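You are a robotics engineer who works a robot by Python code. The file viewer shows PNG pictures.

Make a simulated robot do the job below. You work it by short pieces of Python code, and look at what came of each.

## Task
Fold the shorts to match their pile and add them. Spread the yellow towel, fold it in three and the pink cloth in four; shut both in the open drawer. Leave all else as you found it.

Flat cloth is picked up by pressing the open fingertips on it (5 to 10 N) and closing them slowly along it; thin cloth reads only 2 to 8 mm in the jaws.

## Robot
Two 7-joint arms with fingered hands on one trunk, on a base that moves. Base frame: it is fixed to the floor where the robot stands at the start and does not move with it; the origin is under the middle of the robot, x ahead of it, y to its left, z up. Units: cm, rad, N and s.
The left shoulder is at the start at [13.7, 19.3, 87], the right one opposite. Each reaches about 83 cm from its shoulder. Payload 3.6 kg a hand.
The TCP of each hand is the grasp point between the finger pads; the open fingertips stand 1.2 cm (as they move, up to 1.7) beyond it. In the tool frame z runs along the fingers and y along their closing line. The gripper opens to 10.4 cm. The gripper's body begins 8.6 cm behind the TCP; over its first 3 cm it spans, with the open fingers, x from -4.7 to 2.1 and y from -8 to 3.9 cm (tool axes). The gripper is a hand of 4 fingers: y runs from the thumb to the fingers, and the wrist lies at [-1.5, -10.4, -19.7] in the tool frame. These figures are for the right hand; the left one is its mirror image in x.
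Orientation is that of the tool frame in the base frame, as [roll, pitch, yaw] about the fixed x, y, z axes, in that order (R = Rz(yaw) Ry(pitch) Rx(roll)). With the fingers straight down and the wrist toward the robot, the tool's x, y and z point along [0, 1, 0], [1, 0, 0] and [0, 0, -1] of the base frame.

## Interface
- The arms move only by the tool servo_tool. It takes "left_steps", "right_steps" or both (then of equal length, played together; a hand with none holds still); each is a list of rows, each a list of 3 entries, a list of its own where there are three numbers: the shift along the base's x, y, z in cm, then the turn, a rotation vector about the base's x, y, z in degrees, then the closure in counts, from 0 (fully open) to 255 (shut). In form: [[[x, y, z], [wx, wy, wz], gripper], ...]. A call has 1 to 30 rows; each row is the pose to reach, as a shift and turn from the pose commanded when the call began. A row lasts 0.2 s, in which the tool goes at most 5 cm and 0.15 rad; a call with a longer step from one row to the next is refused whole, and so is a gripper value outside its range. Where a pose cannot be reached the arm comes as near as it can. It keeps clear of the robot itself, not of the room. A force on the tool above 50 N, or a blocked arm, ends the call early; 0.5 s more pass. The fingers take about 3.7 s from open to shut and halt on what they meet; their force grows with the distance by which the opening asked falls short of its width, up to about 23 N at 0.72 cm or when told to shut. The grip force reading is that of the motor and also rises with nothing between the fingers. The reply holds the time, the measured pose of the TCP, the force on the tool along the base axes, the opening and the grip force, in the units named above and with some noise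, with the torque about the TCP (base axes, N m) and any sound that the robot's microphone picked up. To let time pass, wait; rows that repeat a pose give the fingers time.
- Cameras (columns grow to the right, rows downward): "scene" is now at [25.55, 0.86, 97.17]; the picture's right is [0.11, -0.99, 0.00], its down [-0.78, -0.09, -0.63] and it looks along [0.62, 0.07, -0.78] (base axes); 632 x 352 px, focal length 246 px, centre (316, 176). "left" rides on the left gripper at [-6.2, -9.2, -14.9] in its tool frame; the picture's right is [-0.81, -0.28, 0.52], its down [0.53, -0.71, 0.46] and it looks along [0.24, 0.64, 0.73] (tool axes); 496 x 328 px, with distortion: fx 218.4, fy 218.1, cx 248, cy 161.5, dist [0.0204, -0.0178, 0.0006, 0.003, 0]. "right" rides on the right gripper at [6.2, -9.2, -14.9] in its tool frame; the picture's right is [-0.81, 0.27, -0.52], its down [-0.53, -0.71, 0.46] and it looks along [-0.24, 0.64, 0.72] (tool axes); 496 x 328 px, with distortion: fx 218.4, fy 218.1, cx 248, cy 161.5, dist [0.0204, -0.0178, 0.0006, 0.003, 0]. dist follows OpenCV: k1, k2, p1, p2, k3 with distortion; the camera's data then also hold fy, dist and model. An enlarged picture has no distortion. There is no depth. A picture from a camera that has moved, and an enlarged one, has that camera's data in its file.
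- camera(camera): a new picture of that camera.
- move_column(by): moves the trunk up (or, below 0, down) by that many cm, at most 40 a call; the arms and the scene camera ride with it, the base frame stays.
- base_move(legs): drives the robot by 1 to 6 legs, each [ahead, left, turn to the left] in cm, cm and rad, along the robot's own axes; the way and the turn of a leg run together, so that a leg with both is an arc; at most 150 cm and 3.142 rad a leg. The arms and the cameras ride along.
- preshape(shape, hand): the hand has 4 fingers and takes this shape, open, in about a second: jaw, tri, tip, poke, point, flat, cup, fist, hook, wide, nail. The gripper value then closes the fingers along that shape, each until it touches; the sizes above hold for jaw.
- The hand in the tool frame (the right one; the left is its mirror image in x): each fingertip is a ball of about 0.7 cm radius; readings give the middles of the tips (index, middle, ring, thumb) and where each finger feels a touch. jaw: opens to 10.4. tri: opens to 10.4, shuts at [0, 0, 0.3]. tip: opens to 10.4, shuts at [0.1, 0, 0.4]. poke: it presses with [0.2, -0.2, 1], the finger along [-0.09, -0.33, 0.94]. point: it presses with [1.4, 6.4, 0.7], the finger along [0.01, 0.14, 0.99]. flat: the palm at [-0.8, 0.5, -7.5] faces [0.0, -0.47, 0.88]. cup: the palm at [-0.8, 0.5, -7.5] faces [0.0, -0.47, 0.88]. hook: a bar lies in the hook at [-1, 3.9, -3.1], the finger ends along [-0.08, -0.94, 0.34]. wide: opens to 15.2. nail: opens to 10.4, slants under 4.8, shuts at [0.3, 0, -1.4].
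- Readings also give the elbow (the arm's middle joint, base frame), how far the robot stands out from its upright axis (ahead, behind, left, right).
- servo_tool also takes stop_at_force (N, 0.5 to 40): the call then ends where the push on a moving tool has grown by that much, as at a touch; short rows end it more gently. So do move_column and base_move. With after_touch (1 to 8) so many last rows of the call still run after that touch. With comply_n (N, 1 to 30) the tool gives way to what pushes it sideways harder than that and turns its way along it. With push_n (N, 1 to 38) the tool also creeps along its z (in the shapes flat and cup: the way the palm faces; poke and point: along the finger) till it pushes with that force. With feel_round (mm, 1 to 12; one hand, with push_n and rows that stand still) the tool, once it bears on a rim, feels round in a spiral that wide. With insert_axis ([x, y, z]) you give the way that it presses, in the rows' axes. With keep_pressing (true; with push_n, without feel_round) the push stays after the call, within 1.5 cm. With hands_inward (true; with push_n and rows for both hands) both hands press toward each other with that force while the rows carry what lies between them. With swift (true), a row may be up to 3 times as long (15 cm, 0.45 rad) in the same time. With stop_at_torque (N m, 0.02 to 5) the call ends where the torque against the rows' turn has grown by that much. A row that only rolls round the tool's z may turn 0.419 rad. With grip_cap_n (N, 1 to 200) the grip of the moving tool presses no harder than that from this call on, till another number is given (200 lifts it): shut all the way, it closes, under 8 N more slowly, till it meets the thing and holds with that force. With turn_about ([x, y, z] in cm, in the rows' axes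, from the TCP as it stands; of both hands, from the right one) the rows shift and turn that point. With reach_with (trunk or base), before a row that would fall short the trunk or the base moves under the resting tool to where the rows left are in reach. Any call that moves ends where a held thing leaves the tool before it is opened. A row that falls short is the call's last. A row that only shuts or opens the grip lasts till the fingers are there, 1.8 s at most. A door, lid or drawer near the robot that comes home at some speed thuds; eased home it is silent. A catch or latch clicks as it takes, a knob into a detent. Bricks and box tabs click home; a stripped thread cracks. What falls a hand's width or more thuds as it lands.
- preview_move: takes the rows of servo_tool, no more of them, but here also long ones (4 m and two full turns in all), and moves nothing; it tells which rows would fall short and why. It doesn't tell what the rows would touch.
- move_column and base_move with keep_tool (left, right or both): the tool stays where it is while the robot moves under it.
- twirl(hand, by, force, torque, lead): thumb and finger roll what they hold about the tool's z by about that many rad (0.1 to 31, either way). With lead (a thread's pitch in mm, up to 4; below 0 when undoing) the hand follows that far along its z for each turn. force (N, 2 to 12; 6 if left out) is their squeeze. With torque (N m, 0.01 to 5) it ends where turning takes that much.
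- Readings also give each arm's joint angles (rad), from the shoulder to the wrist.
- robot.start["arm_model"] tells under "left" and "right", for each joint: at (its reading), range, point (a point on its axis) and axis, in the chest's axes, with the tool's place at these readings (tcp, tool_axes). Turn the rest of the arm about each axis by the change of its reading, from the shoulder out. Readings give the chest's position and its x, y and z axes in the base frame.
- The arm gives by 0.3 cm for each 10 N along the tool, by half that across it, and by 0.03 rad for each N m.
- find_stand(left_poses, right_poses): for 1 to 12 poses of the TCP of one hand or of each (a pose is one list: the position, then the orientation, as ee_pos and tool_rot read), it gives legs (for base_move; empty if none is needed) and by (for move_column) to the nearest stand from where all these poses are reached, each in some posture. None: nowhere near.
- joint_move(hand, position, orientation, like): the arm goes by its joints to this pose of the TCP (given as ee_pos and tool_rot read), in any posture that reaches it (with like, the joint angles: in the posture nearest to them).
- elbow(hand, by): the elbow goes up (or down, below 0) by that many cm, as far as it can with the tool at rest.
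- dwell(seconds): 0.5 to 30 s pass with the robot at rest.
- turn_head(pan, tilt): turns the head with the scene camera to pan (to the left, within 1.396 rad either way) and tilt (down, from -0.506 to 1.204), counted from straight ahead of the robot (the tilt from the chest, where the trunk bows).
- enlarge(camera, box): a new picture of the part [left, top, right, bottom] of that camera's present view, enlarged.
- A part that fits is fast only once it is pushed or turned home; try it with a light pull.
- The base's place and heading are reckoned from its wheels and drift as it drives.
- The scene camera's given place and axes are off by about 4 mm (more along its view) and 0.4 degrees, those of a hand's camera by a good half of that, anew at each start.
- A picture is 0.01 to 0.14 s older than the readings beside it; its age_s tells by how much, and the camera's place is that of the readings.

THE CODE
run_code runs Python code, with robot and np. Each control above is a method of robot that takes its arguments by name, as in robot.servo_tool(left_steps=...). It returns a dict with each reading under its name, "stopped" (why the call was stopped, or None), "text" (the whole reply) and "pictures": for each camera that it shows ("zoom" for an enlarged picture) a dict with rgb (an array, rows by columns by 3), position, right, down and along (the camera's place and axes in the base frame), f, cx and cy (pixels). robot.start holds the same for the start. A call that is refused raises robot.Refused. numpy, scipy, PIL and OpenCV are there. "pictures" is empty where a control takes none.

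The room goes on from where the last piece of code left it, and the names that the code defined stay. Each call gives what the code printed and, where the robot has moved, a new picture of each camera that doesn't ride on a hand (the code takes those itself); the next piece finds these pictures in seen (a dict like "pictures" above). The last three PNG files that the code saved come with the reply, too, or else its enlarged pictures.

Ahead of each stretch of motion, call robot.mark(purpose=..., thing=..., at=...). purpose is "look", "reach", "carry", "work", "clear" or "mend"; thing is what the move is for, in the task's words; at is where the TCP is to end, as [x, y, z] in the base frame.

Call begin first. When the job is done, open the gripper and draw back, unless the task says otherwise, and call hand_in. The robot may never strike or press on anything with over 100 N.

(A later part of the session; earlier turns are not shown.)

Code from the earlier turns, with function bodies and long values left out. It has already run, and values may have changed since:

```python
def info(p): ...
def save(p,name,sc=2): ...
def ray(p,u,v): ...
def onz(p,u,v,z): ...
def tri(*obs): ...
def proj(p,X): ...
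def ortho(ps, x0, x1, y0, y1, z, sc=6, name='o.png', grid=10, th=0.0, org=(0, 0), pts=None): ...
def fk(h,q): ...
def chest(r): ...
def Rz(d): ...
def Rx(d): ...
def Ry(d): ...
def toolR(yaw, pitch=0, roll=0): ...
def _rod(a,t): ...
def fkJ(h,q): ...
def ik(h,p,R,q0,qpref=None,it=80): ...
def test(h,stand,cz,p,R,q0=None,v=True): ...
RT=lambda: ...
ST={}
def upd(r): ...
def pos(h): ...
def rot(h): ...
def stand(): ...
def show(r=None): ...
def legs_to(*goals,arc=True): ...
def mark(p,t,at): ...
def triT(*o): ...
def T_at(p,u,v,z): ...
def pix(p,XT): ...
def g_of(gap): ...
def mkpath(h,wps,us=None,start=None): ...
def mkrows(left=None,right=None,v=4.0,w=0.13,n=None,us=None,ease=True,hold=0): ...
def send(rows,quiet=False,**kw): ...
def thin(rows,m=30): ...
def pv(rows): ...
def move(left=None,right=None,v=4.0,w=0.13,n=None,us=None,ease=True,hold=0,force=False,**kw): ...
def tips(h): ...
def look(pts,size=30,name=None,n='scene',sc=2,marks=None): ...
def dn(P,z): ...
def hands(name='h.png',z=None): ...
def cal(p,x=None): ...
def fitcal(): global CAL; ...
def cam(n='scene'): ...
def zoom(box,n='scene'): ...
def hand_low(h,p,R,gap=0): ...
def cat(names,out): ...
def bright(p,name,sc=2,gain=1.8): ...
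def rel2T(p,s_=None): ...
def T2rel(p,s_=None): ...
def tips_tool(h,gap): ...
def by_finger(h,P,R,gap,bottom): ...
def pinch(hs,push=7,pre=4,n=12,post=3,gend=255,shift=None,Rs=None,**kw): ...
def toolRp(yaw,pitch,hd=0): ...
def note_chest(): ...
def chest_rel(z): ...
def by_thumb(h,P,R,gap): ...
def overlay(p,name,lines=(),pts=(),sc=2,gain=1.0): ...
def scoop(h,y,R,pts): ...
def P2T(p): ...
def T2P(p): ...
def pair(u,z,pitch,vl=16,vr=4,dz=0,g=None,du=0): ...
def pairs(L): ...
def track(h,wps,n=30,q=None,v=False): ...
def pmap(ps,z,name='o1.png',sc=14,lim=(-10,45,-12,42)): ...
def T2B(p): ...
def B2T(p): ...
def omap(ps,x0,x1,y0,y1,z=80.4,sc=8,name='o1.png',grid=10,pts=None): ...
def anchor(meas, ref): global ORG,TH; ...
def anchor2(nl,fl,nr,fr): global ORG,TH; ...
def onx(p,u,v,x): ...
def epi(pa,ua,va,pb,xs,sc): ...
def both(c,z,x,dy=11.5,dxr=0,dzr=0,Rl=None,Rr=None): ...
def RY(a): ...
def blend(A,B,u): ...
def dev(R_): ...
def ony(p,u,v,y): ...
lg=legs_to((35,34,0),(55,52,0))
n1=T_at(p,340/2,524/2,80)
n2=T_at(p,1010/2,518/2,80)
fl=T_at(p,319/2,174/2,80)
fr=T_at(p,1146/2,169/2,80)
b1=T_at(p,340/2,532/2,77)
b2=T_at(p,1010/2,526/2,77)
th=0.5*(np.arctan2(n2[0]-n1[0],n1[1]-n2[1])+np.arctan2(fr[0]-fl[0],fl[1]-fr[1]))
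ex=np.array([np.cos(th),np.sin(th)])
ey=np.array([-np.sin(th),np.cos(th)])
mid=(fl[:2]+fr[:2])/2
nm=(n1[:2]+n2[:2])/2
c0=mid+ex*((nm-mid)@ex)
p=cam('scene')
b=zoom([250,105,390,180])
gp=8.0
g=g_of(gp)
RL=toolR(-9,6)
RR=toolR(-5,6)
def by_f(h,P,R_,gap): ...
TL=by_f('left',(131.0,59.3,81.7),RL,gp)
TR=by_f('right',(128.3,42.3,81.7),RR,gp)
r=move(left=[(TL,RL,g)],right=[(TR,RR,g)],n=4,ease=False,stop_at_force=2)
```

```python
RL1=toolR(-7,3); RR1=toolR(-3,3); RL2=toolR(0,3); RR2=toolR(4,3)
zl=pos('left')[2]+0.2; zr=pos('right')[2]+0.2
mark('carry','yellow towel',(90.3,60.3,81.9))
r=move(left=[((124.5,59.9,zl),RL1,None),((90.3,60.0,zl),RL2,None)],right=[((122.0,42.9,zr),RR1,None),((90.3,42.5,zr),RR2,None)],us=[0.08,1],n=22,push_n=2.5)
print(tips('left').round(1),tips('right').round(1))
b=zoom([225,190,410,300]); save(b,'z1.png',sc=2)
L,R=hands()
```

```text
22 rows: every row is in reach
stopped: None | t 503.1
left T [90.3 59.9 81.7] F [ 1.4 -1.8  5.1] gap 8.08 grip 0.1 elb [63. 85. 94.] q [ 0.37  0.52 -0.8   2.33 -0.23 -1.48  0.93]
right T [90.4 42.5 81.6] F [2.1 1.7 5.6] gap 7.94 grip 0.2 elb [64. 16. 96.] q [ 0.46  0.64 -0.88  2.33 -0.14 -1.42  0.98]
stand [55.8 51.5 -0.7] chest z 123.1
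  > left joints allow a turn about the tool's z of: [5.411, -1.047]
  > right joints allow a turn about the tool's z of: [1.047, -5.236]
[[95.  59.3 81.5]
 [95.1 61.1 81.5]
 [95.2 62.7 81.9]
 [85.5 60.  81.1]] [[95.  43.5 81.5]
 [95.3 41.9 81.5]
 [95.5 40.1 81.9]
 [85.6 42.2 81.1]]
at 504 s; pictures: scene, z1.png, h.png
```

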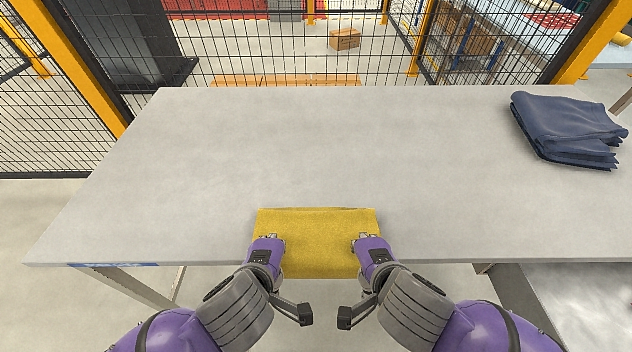

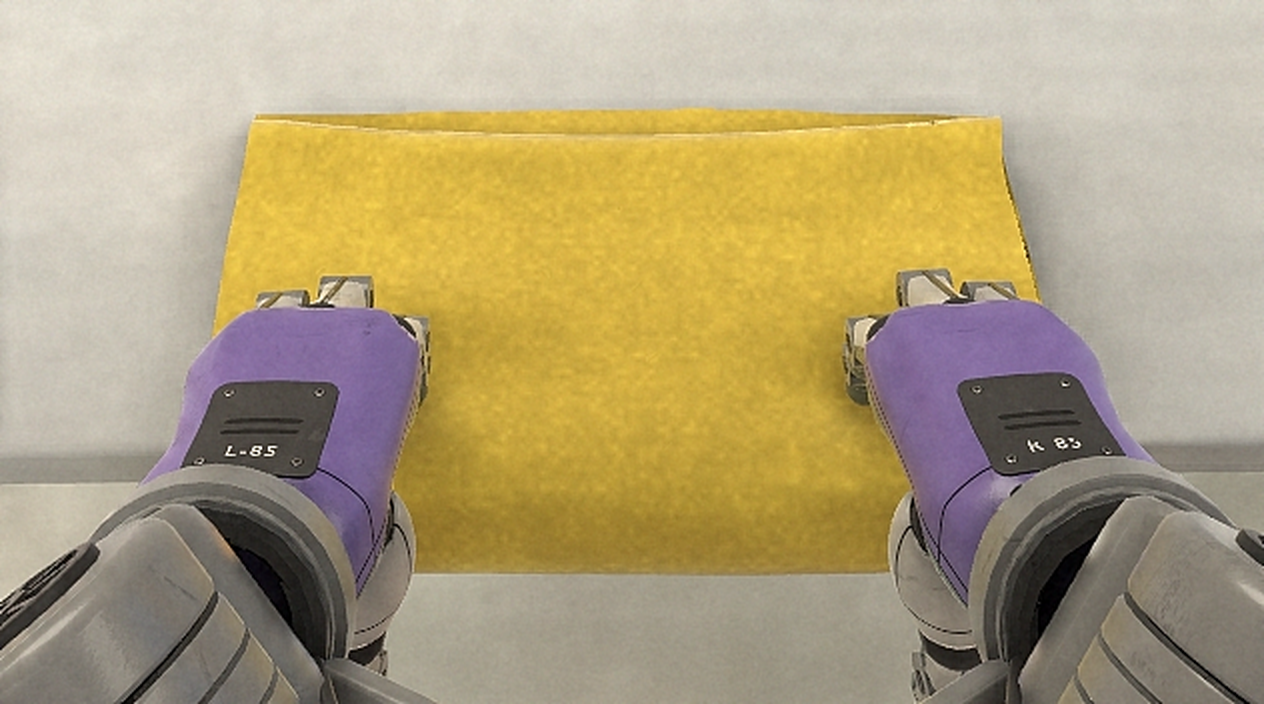

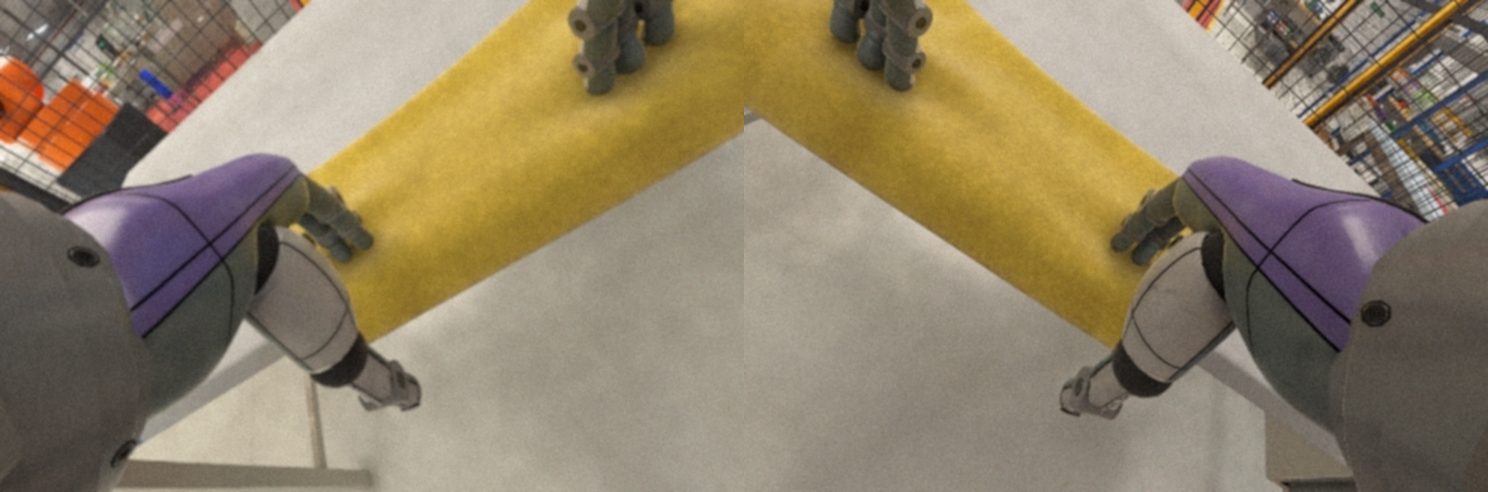

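```python
print(T_at(b,640/2,575/2,80.5),triT((b,640/2,575/2),(L,560/1.5,237/1.5)))
def sc2(h,y,s):
    W=[]
    for (x,z,gp_,pt,yw) in [(85.2,80.6,8.0,14,3),(85.3,77.6,7.8,36,9),(87.6,75.8,7.0,52,13),(90.6,76.2,6.0,58,13),(91.0,77.8,4.2,58,13)]:
        R_=toolR(s*yw,pt); W.append((by_thumb(h,np.array([x,y,z]),R_,gp_),R_,g_of(gp_)))
        if h=='left': print(W[-1][0].round(1),(W[-1][0]+tips_tool(h,gp_)@R_.T)[[0,2]].round(1).tolist())
    return W
WL=sc2('left',60.2,-1); WR=sc2('right',42.3,1)
rows=mkrows(left=WL,right=WR,us=[0.22,0.48,0.7,0.87,1],n=20); pv(rows)
# probe the way back to fingers-down
r2=mkrows(left=WL+[((93,60.2,88),toolR(-10,40),255),((96,60.2,97),toolR(-4,18),255)],right=WR+[((93,42.3,88),toolR(10,40),255),((96,42.3,97),toolR(4,18),255)],n=30); pv(r2)
```

```text
[89.  51.4 80.5] (array([87.8, 51.1, 83.3]), [0.41, 0.41])
[89.8 60.  82. ] [[94.4, 59.1, 82.8], [94.6, 62.5, 83.2]]
[88.9 59.6 80.6] [[92.7, 58.4, 83.0], [93.1, 61.7, 83.3]]
[90.  59.6 79.3] [[92.6, 58.4, 82.4], [93.2, 61.7, 82.7]]
[92.4 59.8 79.6] [[94.4, 58.7, 82.5], [94.9, 62.0, 82.8]]
[92.3 59.9 80.4] [[93.9, 58.9, 82.6], [94.4, 62.2, 82.9]]
20 rows: every row is in reach
30 rows: left hand would fall short: row 26, 27, 28, 29, 30 (row 26: joint 4 at its end (1 is at the shoulder); short by 0.7 cm and 0.035 rad; the last pose is in reach with the trunk moved by 5.0 cm; with reach_with the robot looks for a place from which the rows are in reach) | right hand would fall short: row 26, 27, 28, 29, 30 (row 26: joint 4 at its end (1 is at the shoulder); short by 0.7 cm and 0.035 rad; the last pose is in reach with the trunk moved by 5.0 cm; with reach_with the robot looks for a place from which the rows are in reach)
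at 504 s; pictures: scene
```

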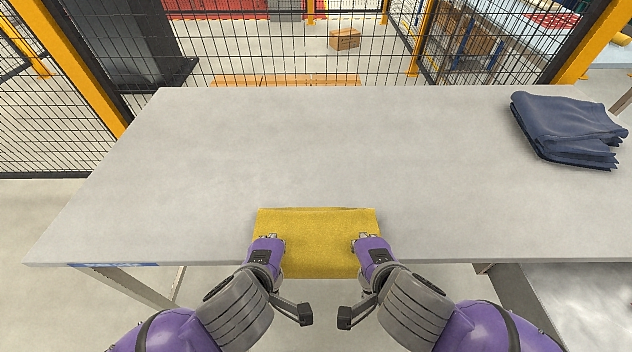

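```python
def sc2(h,y,s):
    W=[]
    for (x,z,gp_,pt,yw) in [(85.2,81.6,8.0,13,3),(85.4,78.6,7.9,35,9),(87.6,76.9,7.4,52,13),(90.5,76.9,6.4,58,13),(91.0,78.0,4.6,58,13)]:
        R_=toolR(s*yw,pt); W.append((by_thumb(h,np.array([x,y,z]),R_,gp_),R_,g_of(gp_)))
    return W
WL=sc2('left',60.2,-1); WR=sc2('right',42.3,1)
mark('reach','yellow towel',WL[-1][0])
r=move(left=WL,right=WR,us=[0.22,0.48,0.7,0.87,1],n=20)
b=zoom([225,190,410,300]); save(b,'z1.png',sc=2)
L,R=hands()
```

```text
20 rows: every row is in reach
stopped: None | t 508.1
left T [92.3 59.9 80.5] F [-0.1  0.8 -0.2] gap 5.32 grip 6.0 elb [57. 88. 96.] q [ 0.18  0.65 -0.95  1.83 -1.84 -0.92  2.16]
right T [92.3 42.6 80.5] F [-0.   0.5 -0.7] gap 5.25 grip 1.2 elb [58. 14. 97.] q [ 0.24  0.69 -1.04  1.83 -1.79 -0.96  2.16]
stand [55.8 51.5 -0.7] chest z 123.1
  > left joints allow a turn about the tool's z of: [4.538, -1.396]
  > right joints allow a turn about the tool's z of: [1.745, -1.222]
at 509 s; pictures: scene, z1.png, h.png
```

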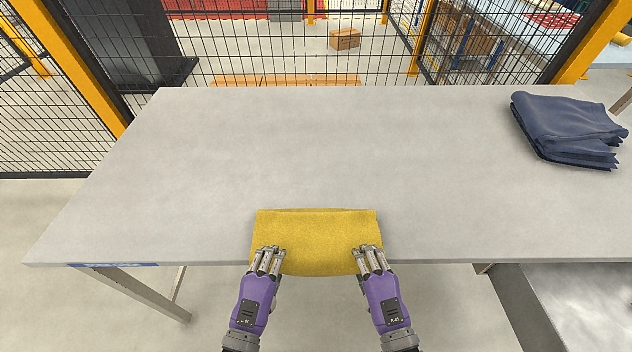

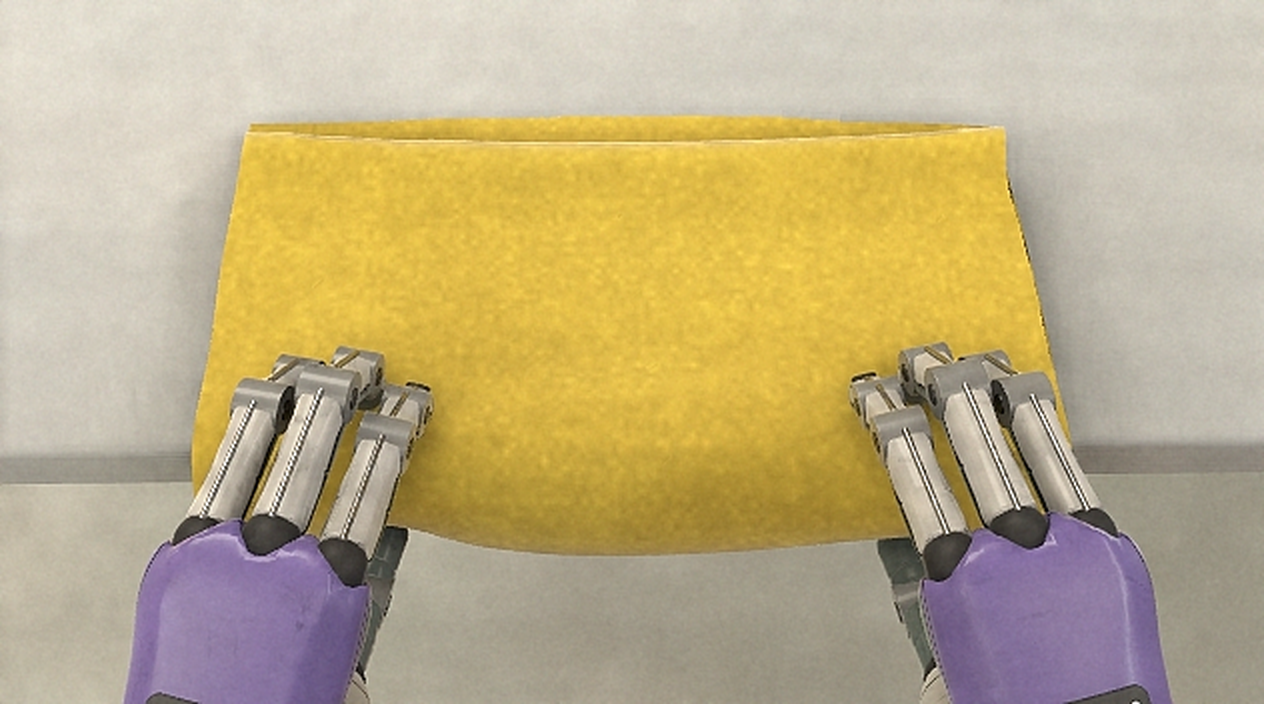

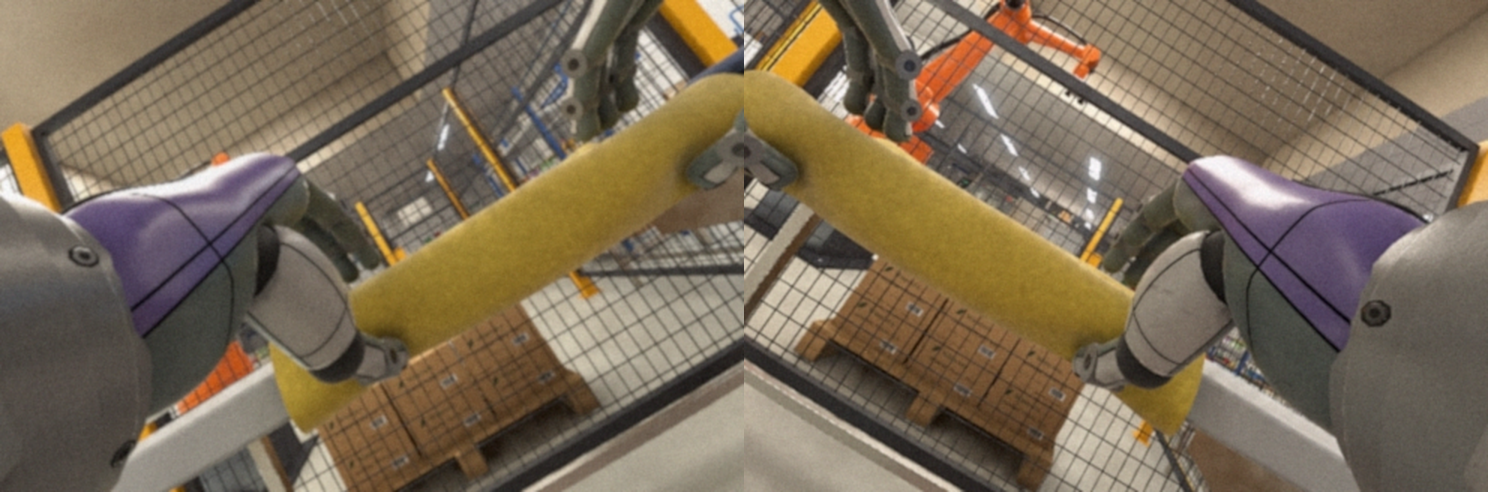

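```python
for x in (90,91,92): print(x,[onx(L,u/1.5,v/1.5,x).round(1).tolist() for u,v in [(305,432),(440,345),(560,275),(660,212)]],[onx(R,(u-744)/1.5,v/1.5,x).round(1).tolist() for u,v in [(1172,435),(1040,345),(900,270),(830,218)]],onx(b,320,277,x).round(1))
print(tips('left').round(1))
```

```text
90 [[90.0, 65.6, 77.1], [90.0, 58.0, 77.4], [90.0, 51.5, 77.3], [90.0, 46.2, 77.5]] [[90.0, 37.2, 76.7], [90.0, 44.8, 77.1], [90.0, 52.1, 76.8], [90.0, 56.1, 77.2]] [90.  51.4 79.6]
91 [[91.0, 66.1, 76.9], [91.0, 58.0, 77.1], [91.0, 51.2, 77.1], [91.0, 45.5, 77.3]] [[91.0, 36.8, 76.5], [91.0, 44.8, 76.9], [91.0, 52.6, 76.6], [91.0, 56.8, 77.0]] [91.  51.4 76.7]
92 [[92.0, 66.6, 76.6], [92.0, 58.0, 76.9], [92.0, 50.8, 76.9], [92.0, 44.7, 77.1]] [[92.0, 36.3, 76.2], [92.0, 44.8, 76.7], [92.0, 53.0, 76.3], [92.0, 57.6, 76.8]] [92.  51.4 73.8]
[[94.2 58.8 83.2]
 [94.7 60.6 83.1]
 [94.8 62.2 83.3]
 [90.9 60.3 77.7]]
at 509 s; pictures: none, as the robot has not moved
```

```python
def sc3(h,y,s):
    W=[]
    for (x,z,gp_,pt,yw) in [(89.4,76.4,6.2,66,14),(90.2,74.9,7.2,74,15),(92.5,74.9,7.2,76,15),(92.3,76.2,6.2,76,15),(91.3,77.6,5.0,76,15),(91.1,78.8,3.8,76,15)]:
        R_=toolR(s*yw,pt); W.append((by_thumb(h,np.array([x,y,z]),R_,gp_),R_,g_of(gp_)))
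    return W
WL=sc3('left',60.2,-1); WR=sc3('right',42.3,1)
mark('reach','yellow towel',WL[-1][0])
r=move(left=WL,right=WR,n=20)
b=zoom([225,190,410,300]); save(b,'z1.png',sc=2)
L,R=hands()
```

```text
20 rows: every row is in reach
stopped: None | t 513.2
left T [91.5 60.1 81.4] F [-0.1  0.6  0.1] gap 4.06 grip 0.7 elb [60. 86. 95.] q [ 0.28  0.58 -1.07  1.53 -2.19 -1.26  2.48]
right T [91.5 42.4 81.4] F [ 0.3  1.2 -0.6] gap 4.13 grip 9.5 elb [60. 16. 95.] q [ 0.32  0.62 -1.14  1.53 -2.15 -1.28  2.47]
stand [55.8 51.5 -0.7] chest z 123.1
  > left joints allow a turn about the tool's z of: [2.618, -1.047]
  > right joints allow a turn about the tool's z of: [1.047, -2.618]
at 514 s; pictures: scene, z1.png, h.png
```

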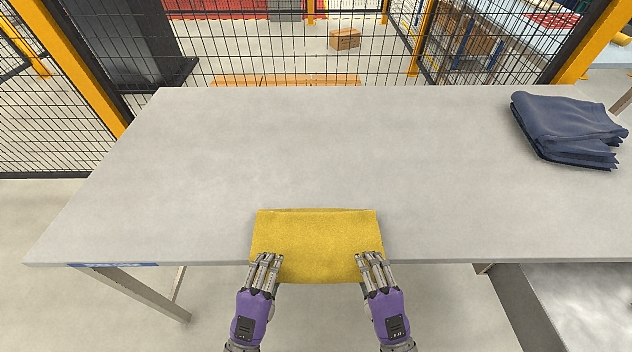

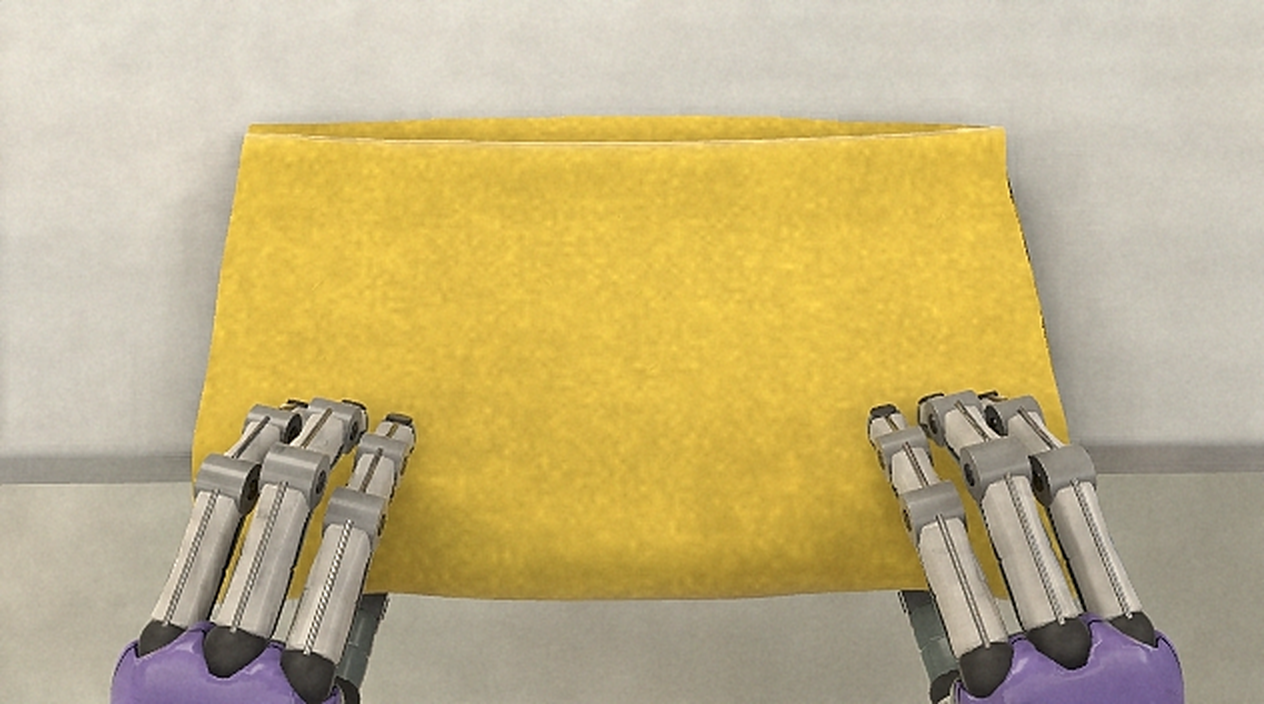

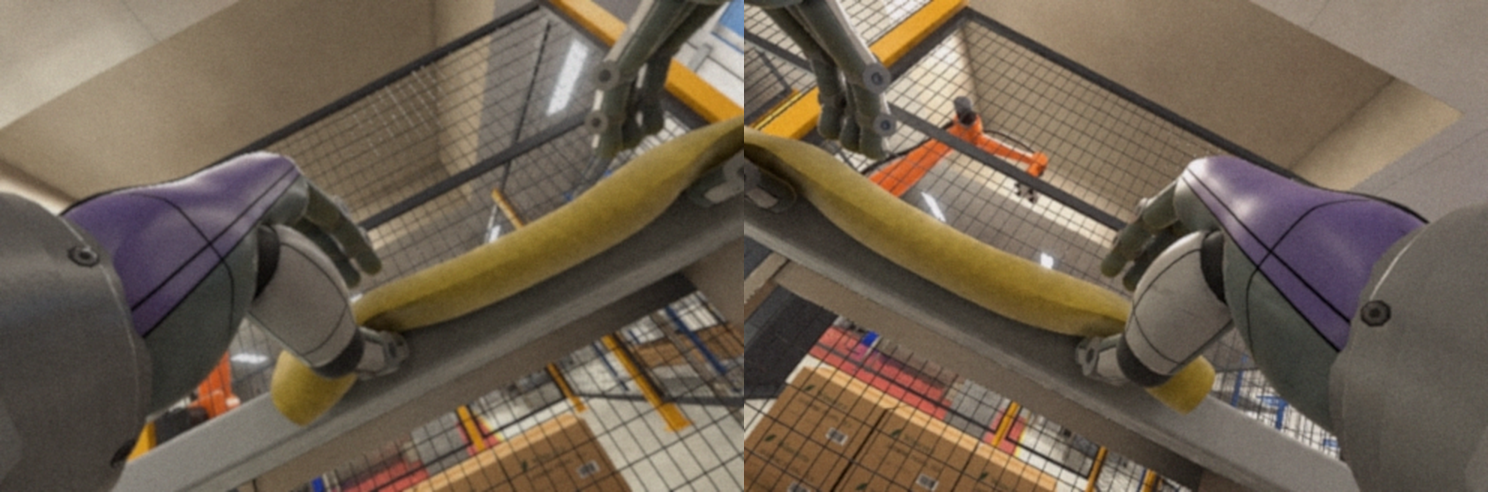

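```python
RL=toolR(-14,76); RR=toolR(14,76)
r=move(left=[((91.8,60.1,81.3),RL,g_of(2)),((91.9,60.1,81.2),RL,255)],right=[((91.8,42.4,81.3),RR,g_of(2)),((91.9,42.4,81.2),RR,255)],n=7,ease=False,hold=3,grip_cap_n=15)
print(ST['left_fingertips'],ST['right_fingertips'])
b=zoom([225,190,410,300]); save(b,'z1.png',sc=2)
L,R=hands()
W1=[((93.3,60.1,85),toolR(-13,60),255),((97,60.1,91),toolR(-9,42),255),((101,60.1,98),toolR(-4,26),255)]
W2=[((93.3,42.4,85),toolR(13,60),255),((97,42.4,91),toolR(9,42),255),((101,42.4,98),toolR(4,26),255)]
rows=mkrows(left=W1,right=W2,n=16); pv(rows)
```

```text
10 rows: every row is in reach
stopped: None | t 516.2
left T [91.9 60.1 81.3] F [-0.3  0.9  0.2] gap 1.44 grip 14.8 elb [60. 86. 95.] q [ 0.29  0.57 -1.07  1.51 -2.19 -1.27  2.49]
right T [91.9 42.4 81.3] F [0.5 1.3 1.2] gap 0.0 grip 14.5 elb [60. 17. 95.] q [ 0.33  0.6  -1.13  1.51 -2.15 -1.3   2.48]
stand [55.8 51.5 -0.7] chest z 123.1
  > left_mean force: [-0.51, 0.71, 0.18]
  > right_mean force: [-0.37, 1.14, 0.06]
  > left joints allow a turn about the tool's z of: [2.618, -1.047]
  > right joints allow a turn about the tool's z of: [1.047, -2.618]
[[-0.63, 1.33, 0.31], [1.15, 1.28, 0.28], [2.82, 1.04, -0.04], [-0.15, -0.92, 0.09]] [[0.7, 0.58, 0.54], [-1.08, 0.51, 0.5], [-2.79, 0.17, 0.15], [-0.04, -1.8, 0.42]]
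16 rows: every row is in reach
at 517 s; pictures: scene, z1.png, h.png
```

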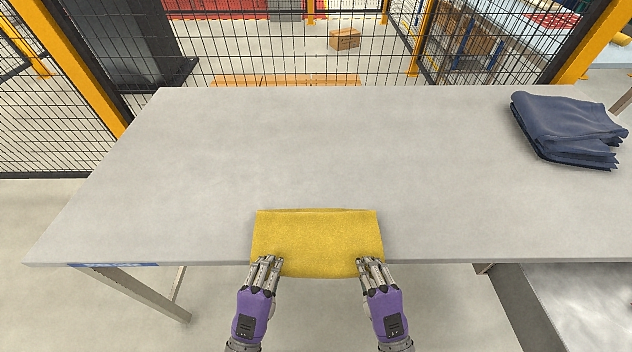

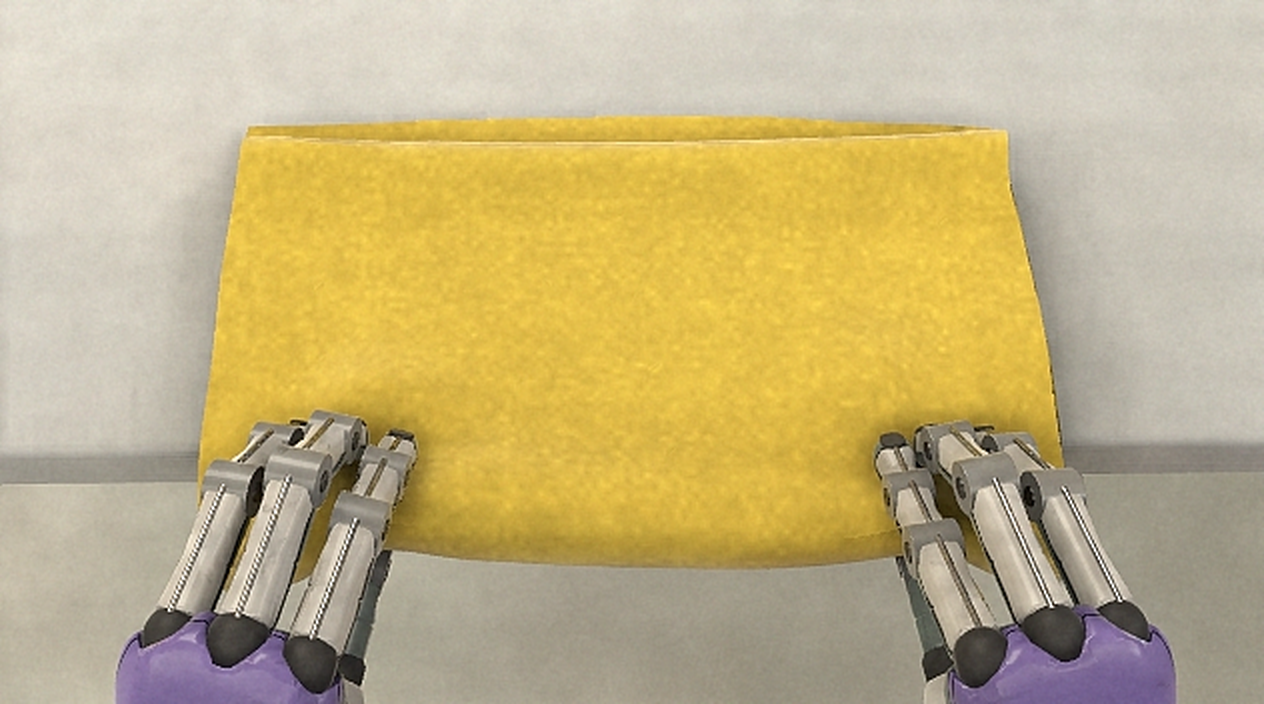

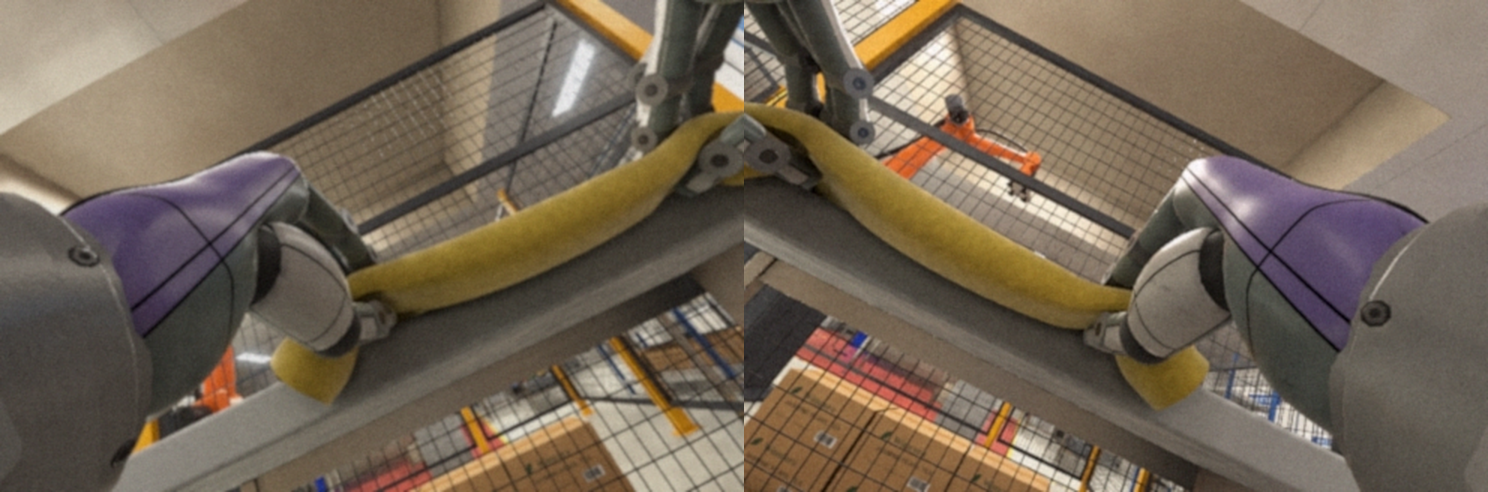

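```python
mark('carry','yellow towel',(81,-3.4,98))
r=send(rows)
b=zoom([225,130,410,290]); save(b,'z1.png',sc=2)
L,R=hands()
```

```text
stopped: None | t 520.3
left T [100.9  60.   98. ] F [-0.3 -0.9 -0.4] gap 0.66 grip 15.0 elb [71. 84. 96.] q [ 0.68  0.51 -0.7   2.46 -0.18 -1.51  0.8 ]
right T [101.   42.5  98. ] F [ 0.1  1.7 -0.6] gap 0.0 grip 15.2 elb [72. 16. 98.] q [ 0.75  0.6  -0.77  2.45 -0.13 -1.49  0.89]
stand [55.8 51.5 -0.7] chest z 123.11
  > left joints allow a turn about the tool's z of: [5.411, -1.222]
  > right joints allow a turn about the tool's z of: [1.222, -5.411]
at 523 s; pictures: scene, z1.png, h.png
```

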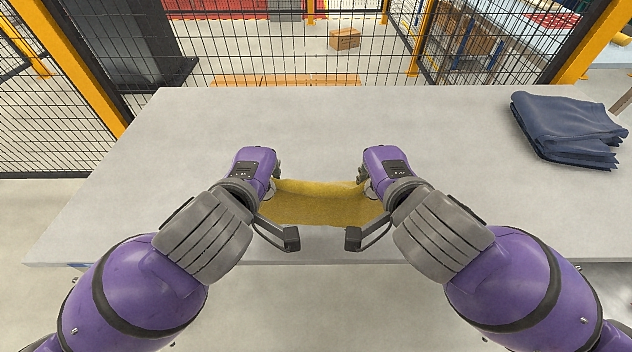

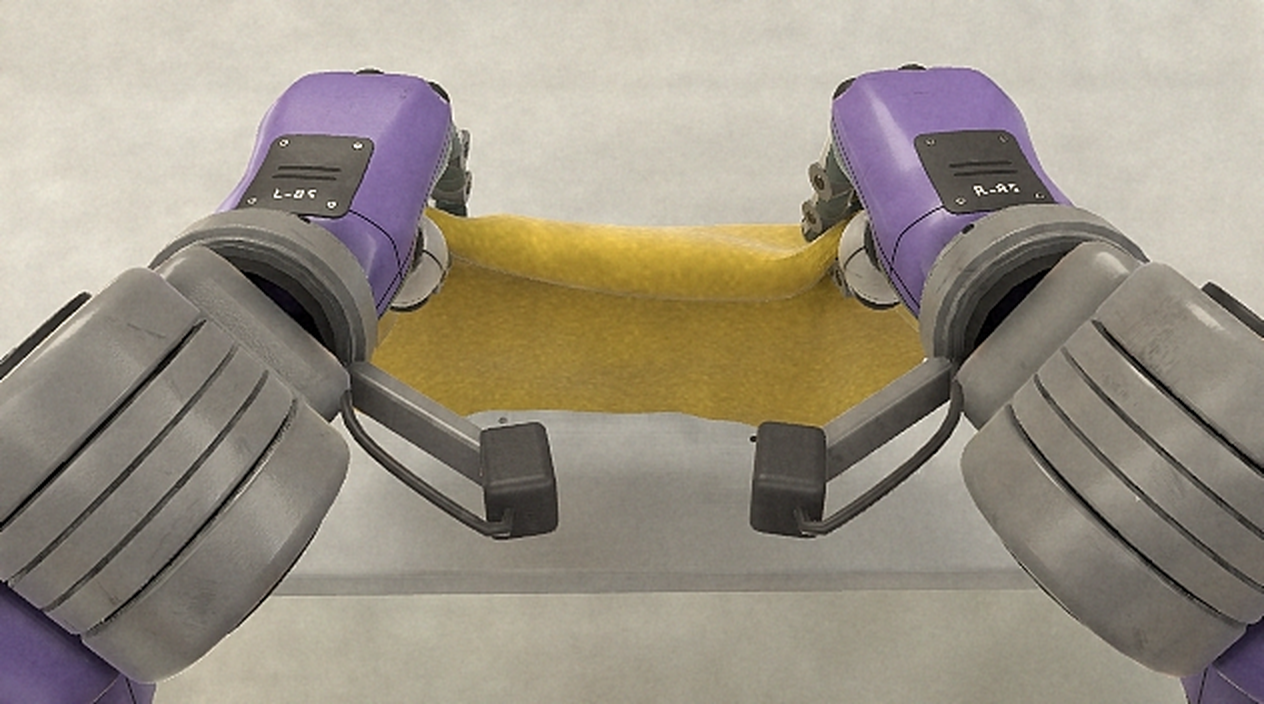

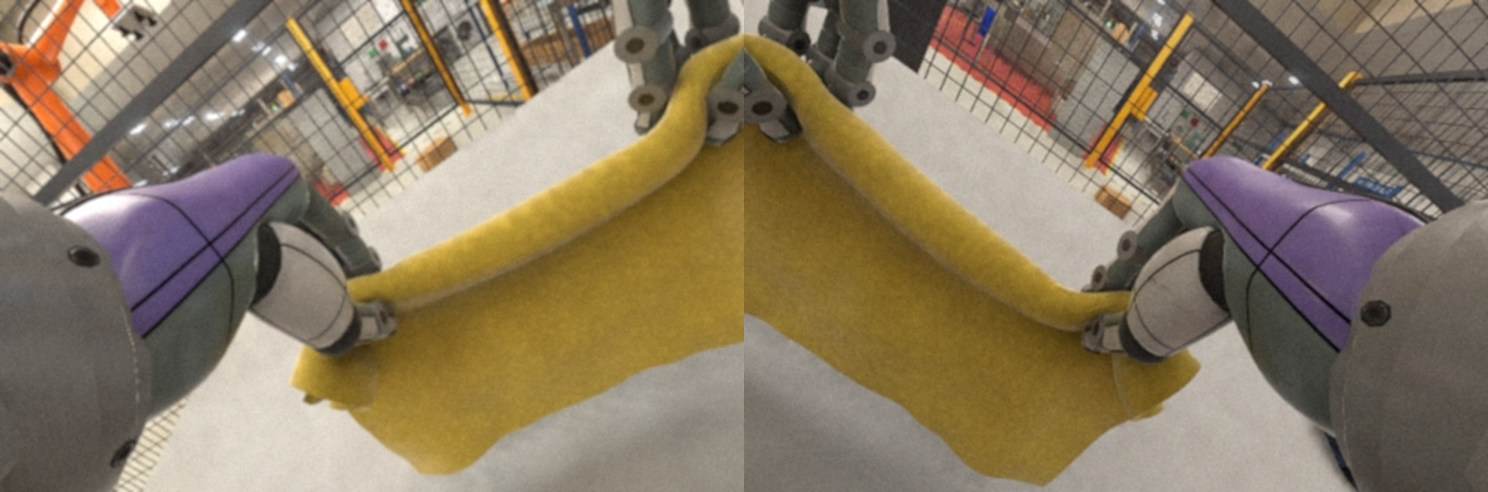

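```python
a=zoom([170,200,340,328],'left'); bright(a,'z1.png',sc=2,gain=1.3)
d=zoom([160,200,330,328],'right'); bright(d,'z2.png',sc=2,gain=1.3)
for x in (100,101,102,103): print(x,onx(b,320,206,x).round(1),onx(L,640/1.5,372/1.5,x).round(1),onx(R,(850-744)/1.5,377/1.5,x).round(1))
print(ST['left_fingertips'],ST['right_fingertips'])
```

```text
100 [100.   51.2  84.6] [100.   49.7  83.9] [100.   52.7  83.4]
101 [101.   51.1  82.9] [101.   49.3  82.2] [101.   53.   81.7]
102 [102.   51.1  81.2] [102.   49.   80.6] [102.   53.4  80.1]
103 [103.   51.1  79.5] [103.   48.6  78.9] [103.   53.8  78.4]
[[-0.68, 0.89, 0.26], [1.03, 1.07, 0.3], [2.71, 0.63, 0.05], [-0.14, -1.06, 0.28]] [[1.06, 0.14, 0.47], [-1.02, 0.28, 0.42], [-2.7, 0.16, 0.11], [-0.01, -1.72, 0.56]]
at 523 s; pictures: z1.png, z2.png
```

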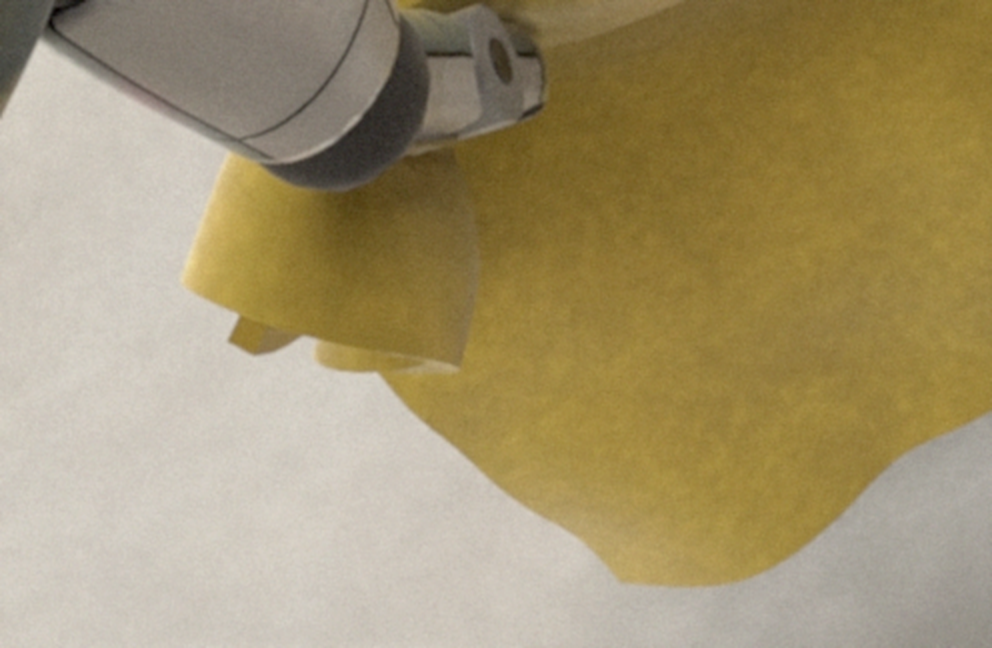

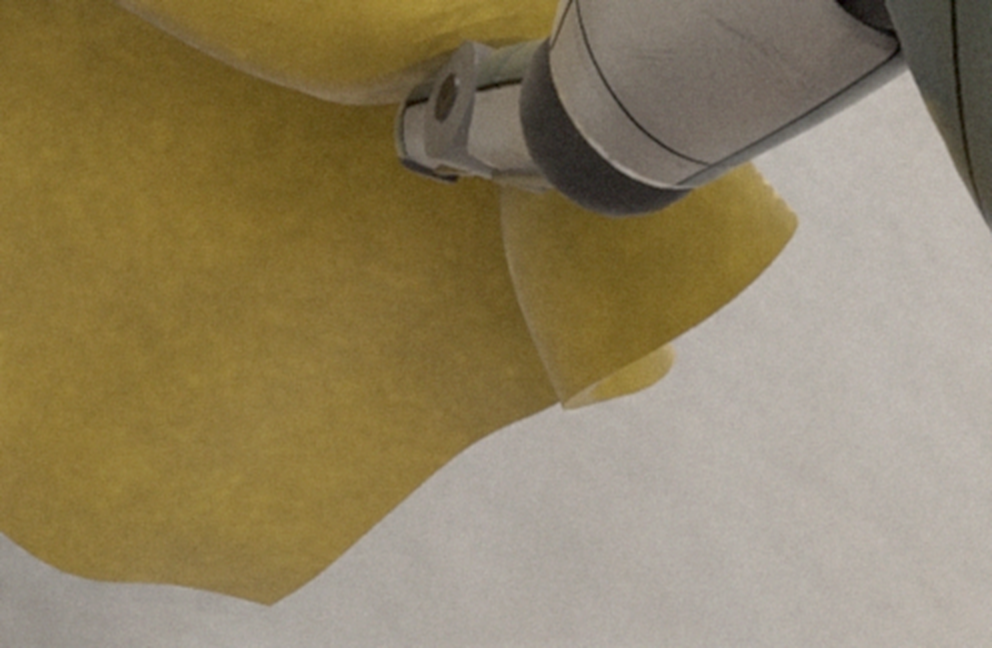

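```python
lg=legs_to((36,36,0),(35,-12.5,0)); print(lg)
r=robot.base_move(legs=lg); upd(r); show(r)
p=cam('scene'); save(p,'s.png')
L,R=hands()
```

```text
[[-19.68, -15.58, 0.0116], [-1.0, -48.5, 0.0]]
stopped: None | t 529.4
left T [79.8 -1.5 97.9] F [-0.4 -1.1 -0.2] gap 0.66 grip 14.9 elb [49. 22. 96.] q [ 0.68  0.51 -0.7   2.46 -0.19 -1.5   0.8 ]
right T [ 80.5 -19.1  97.9] F [ 0.1  1.2 -0.5] gap 0.0 grip 15.8 elb [ 52. -46.  98.] q [ 0.75  0.6  -0.77  2.45 -0.14 -1.48  0.89]
stand [ 34.8 -11.2   1.3] chest z 123.11
at 531 s; pictures: scene, s.png, h.png
```

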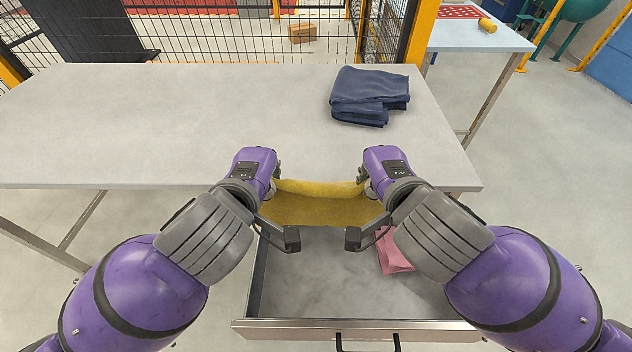

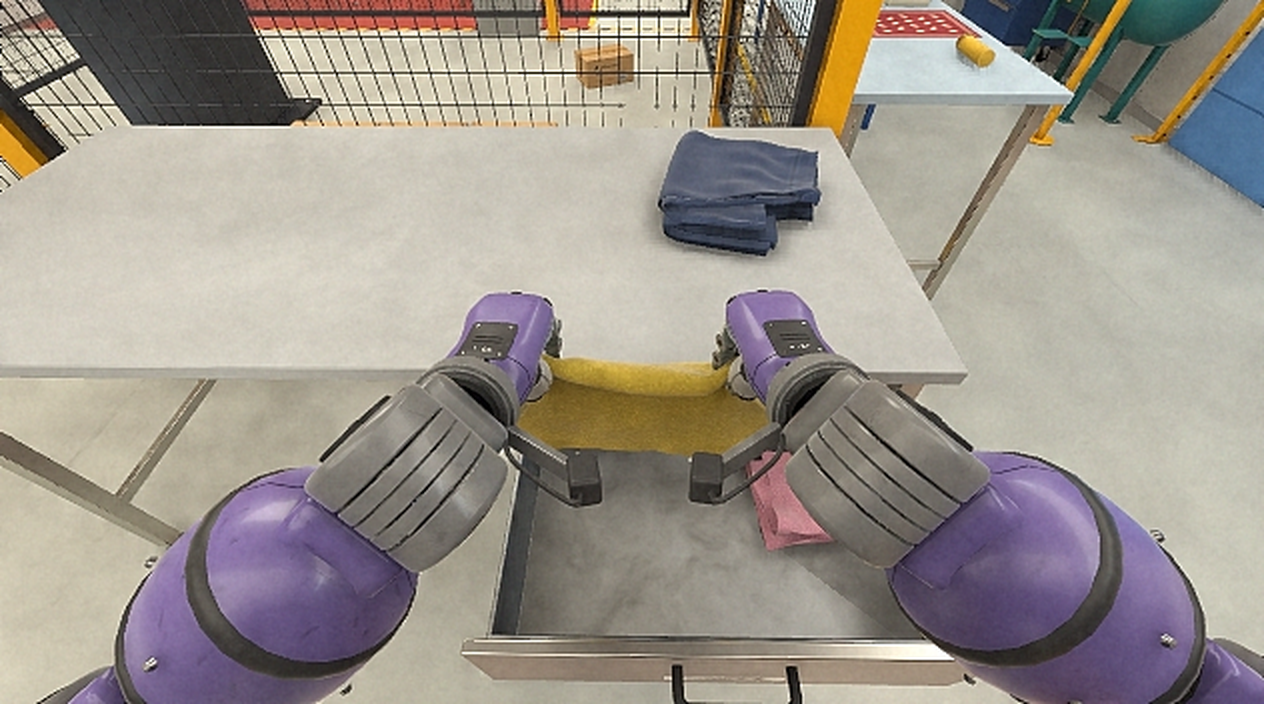

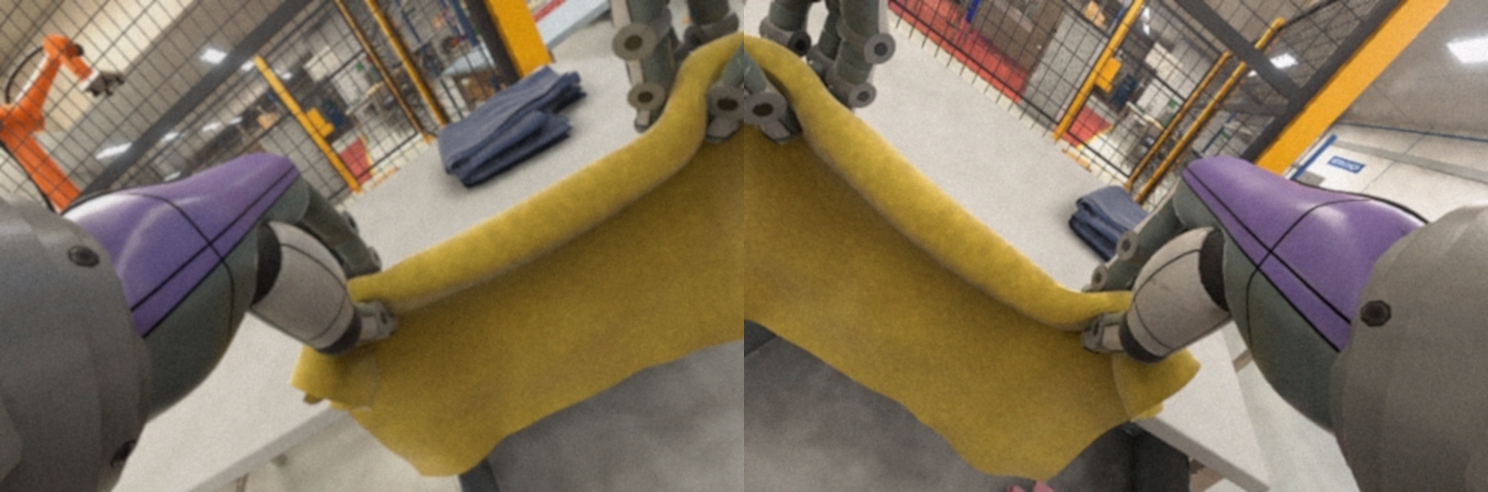

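```python
c=zoom([440,160,510,205]); save(c,'z1.png',sc=2)
e=zoom([220,270,320,340]); bright(e,'z2.png',sc=2,gain=1.3)
f=zoom([360,220,440,285]); bright(f,'z3.png',sc=2,gain=1.3)
print(T_at(p,10/2,369/2,80),T_at(p,420/2,371/2,80),T_at(p,965/2,374/2,80),T_at(p,831/2,128/2,80),T_at(p,130/2,126/2,80))
```

```text
[92.4 79.1 80. ] [93.3 20.7 80. ] [ 94.5 -55.4  80. ] [170.2 -55.   80. ] [168.7 116.1  80. ]
at 531 s; pictures: z1.png, z2.png, z3.png
```

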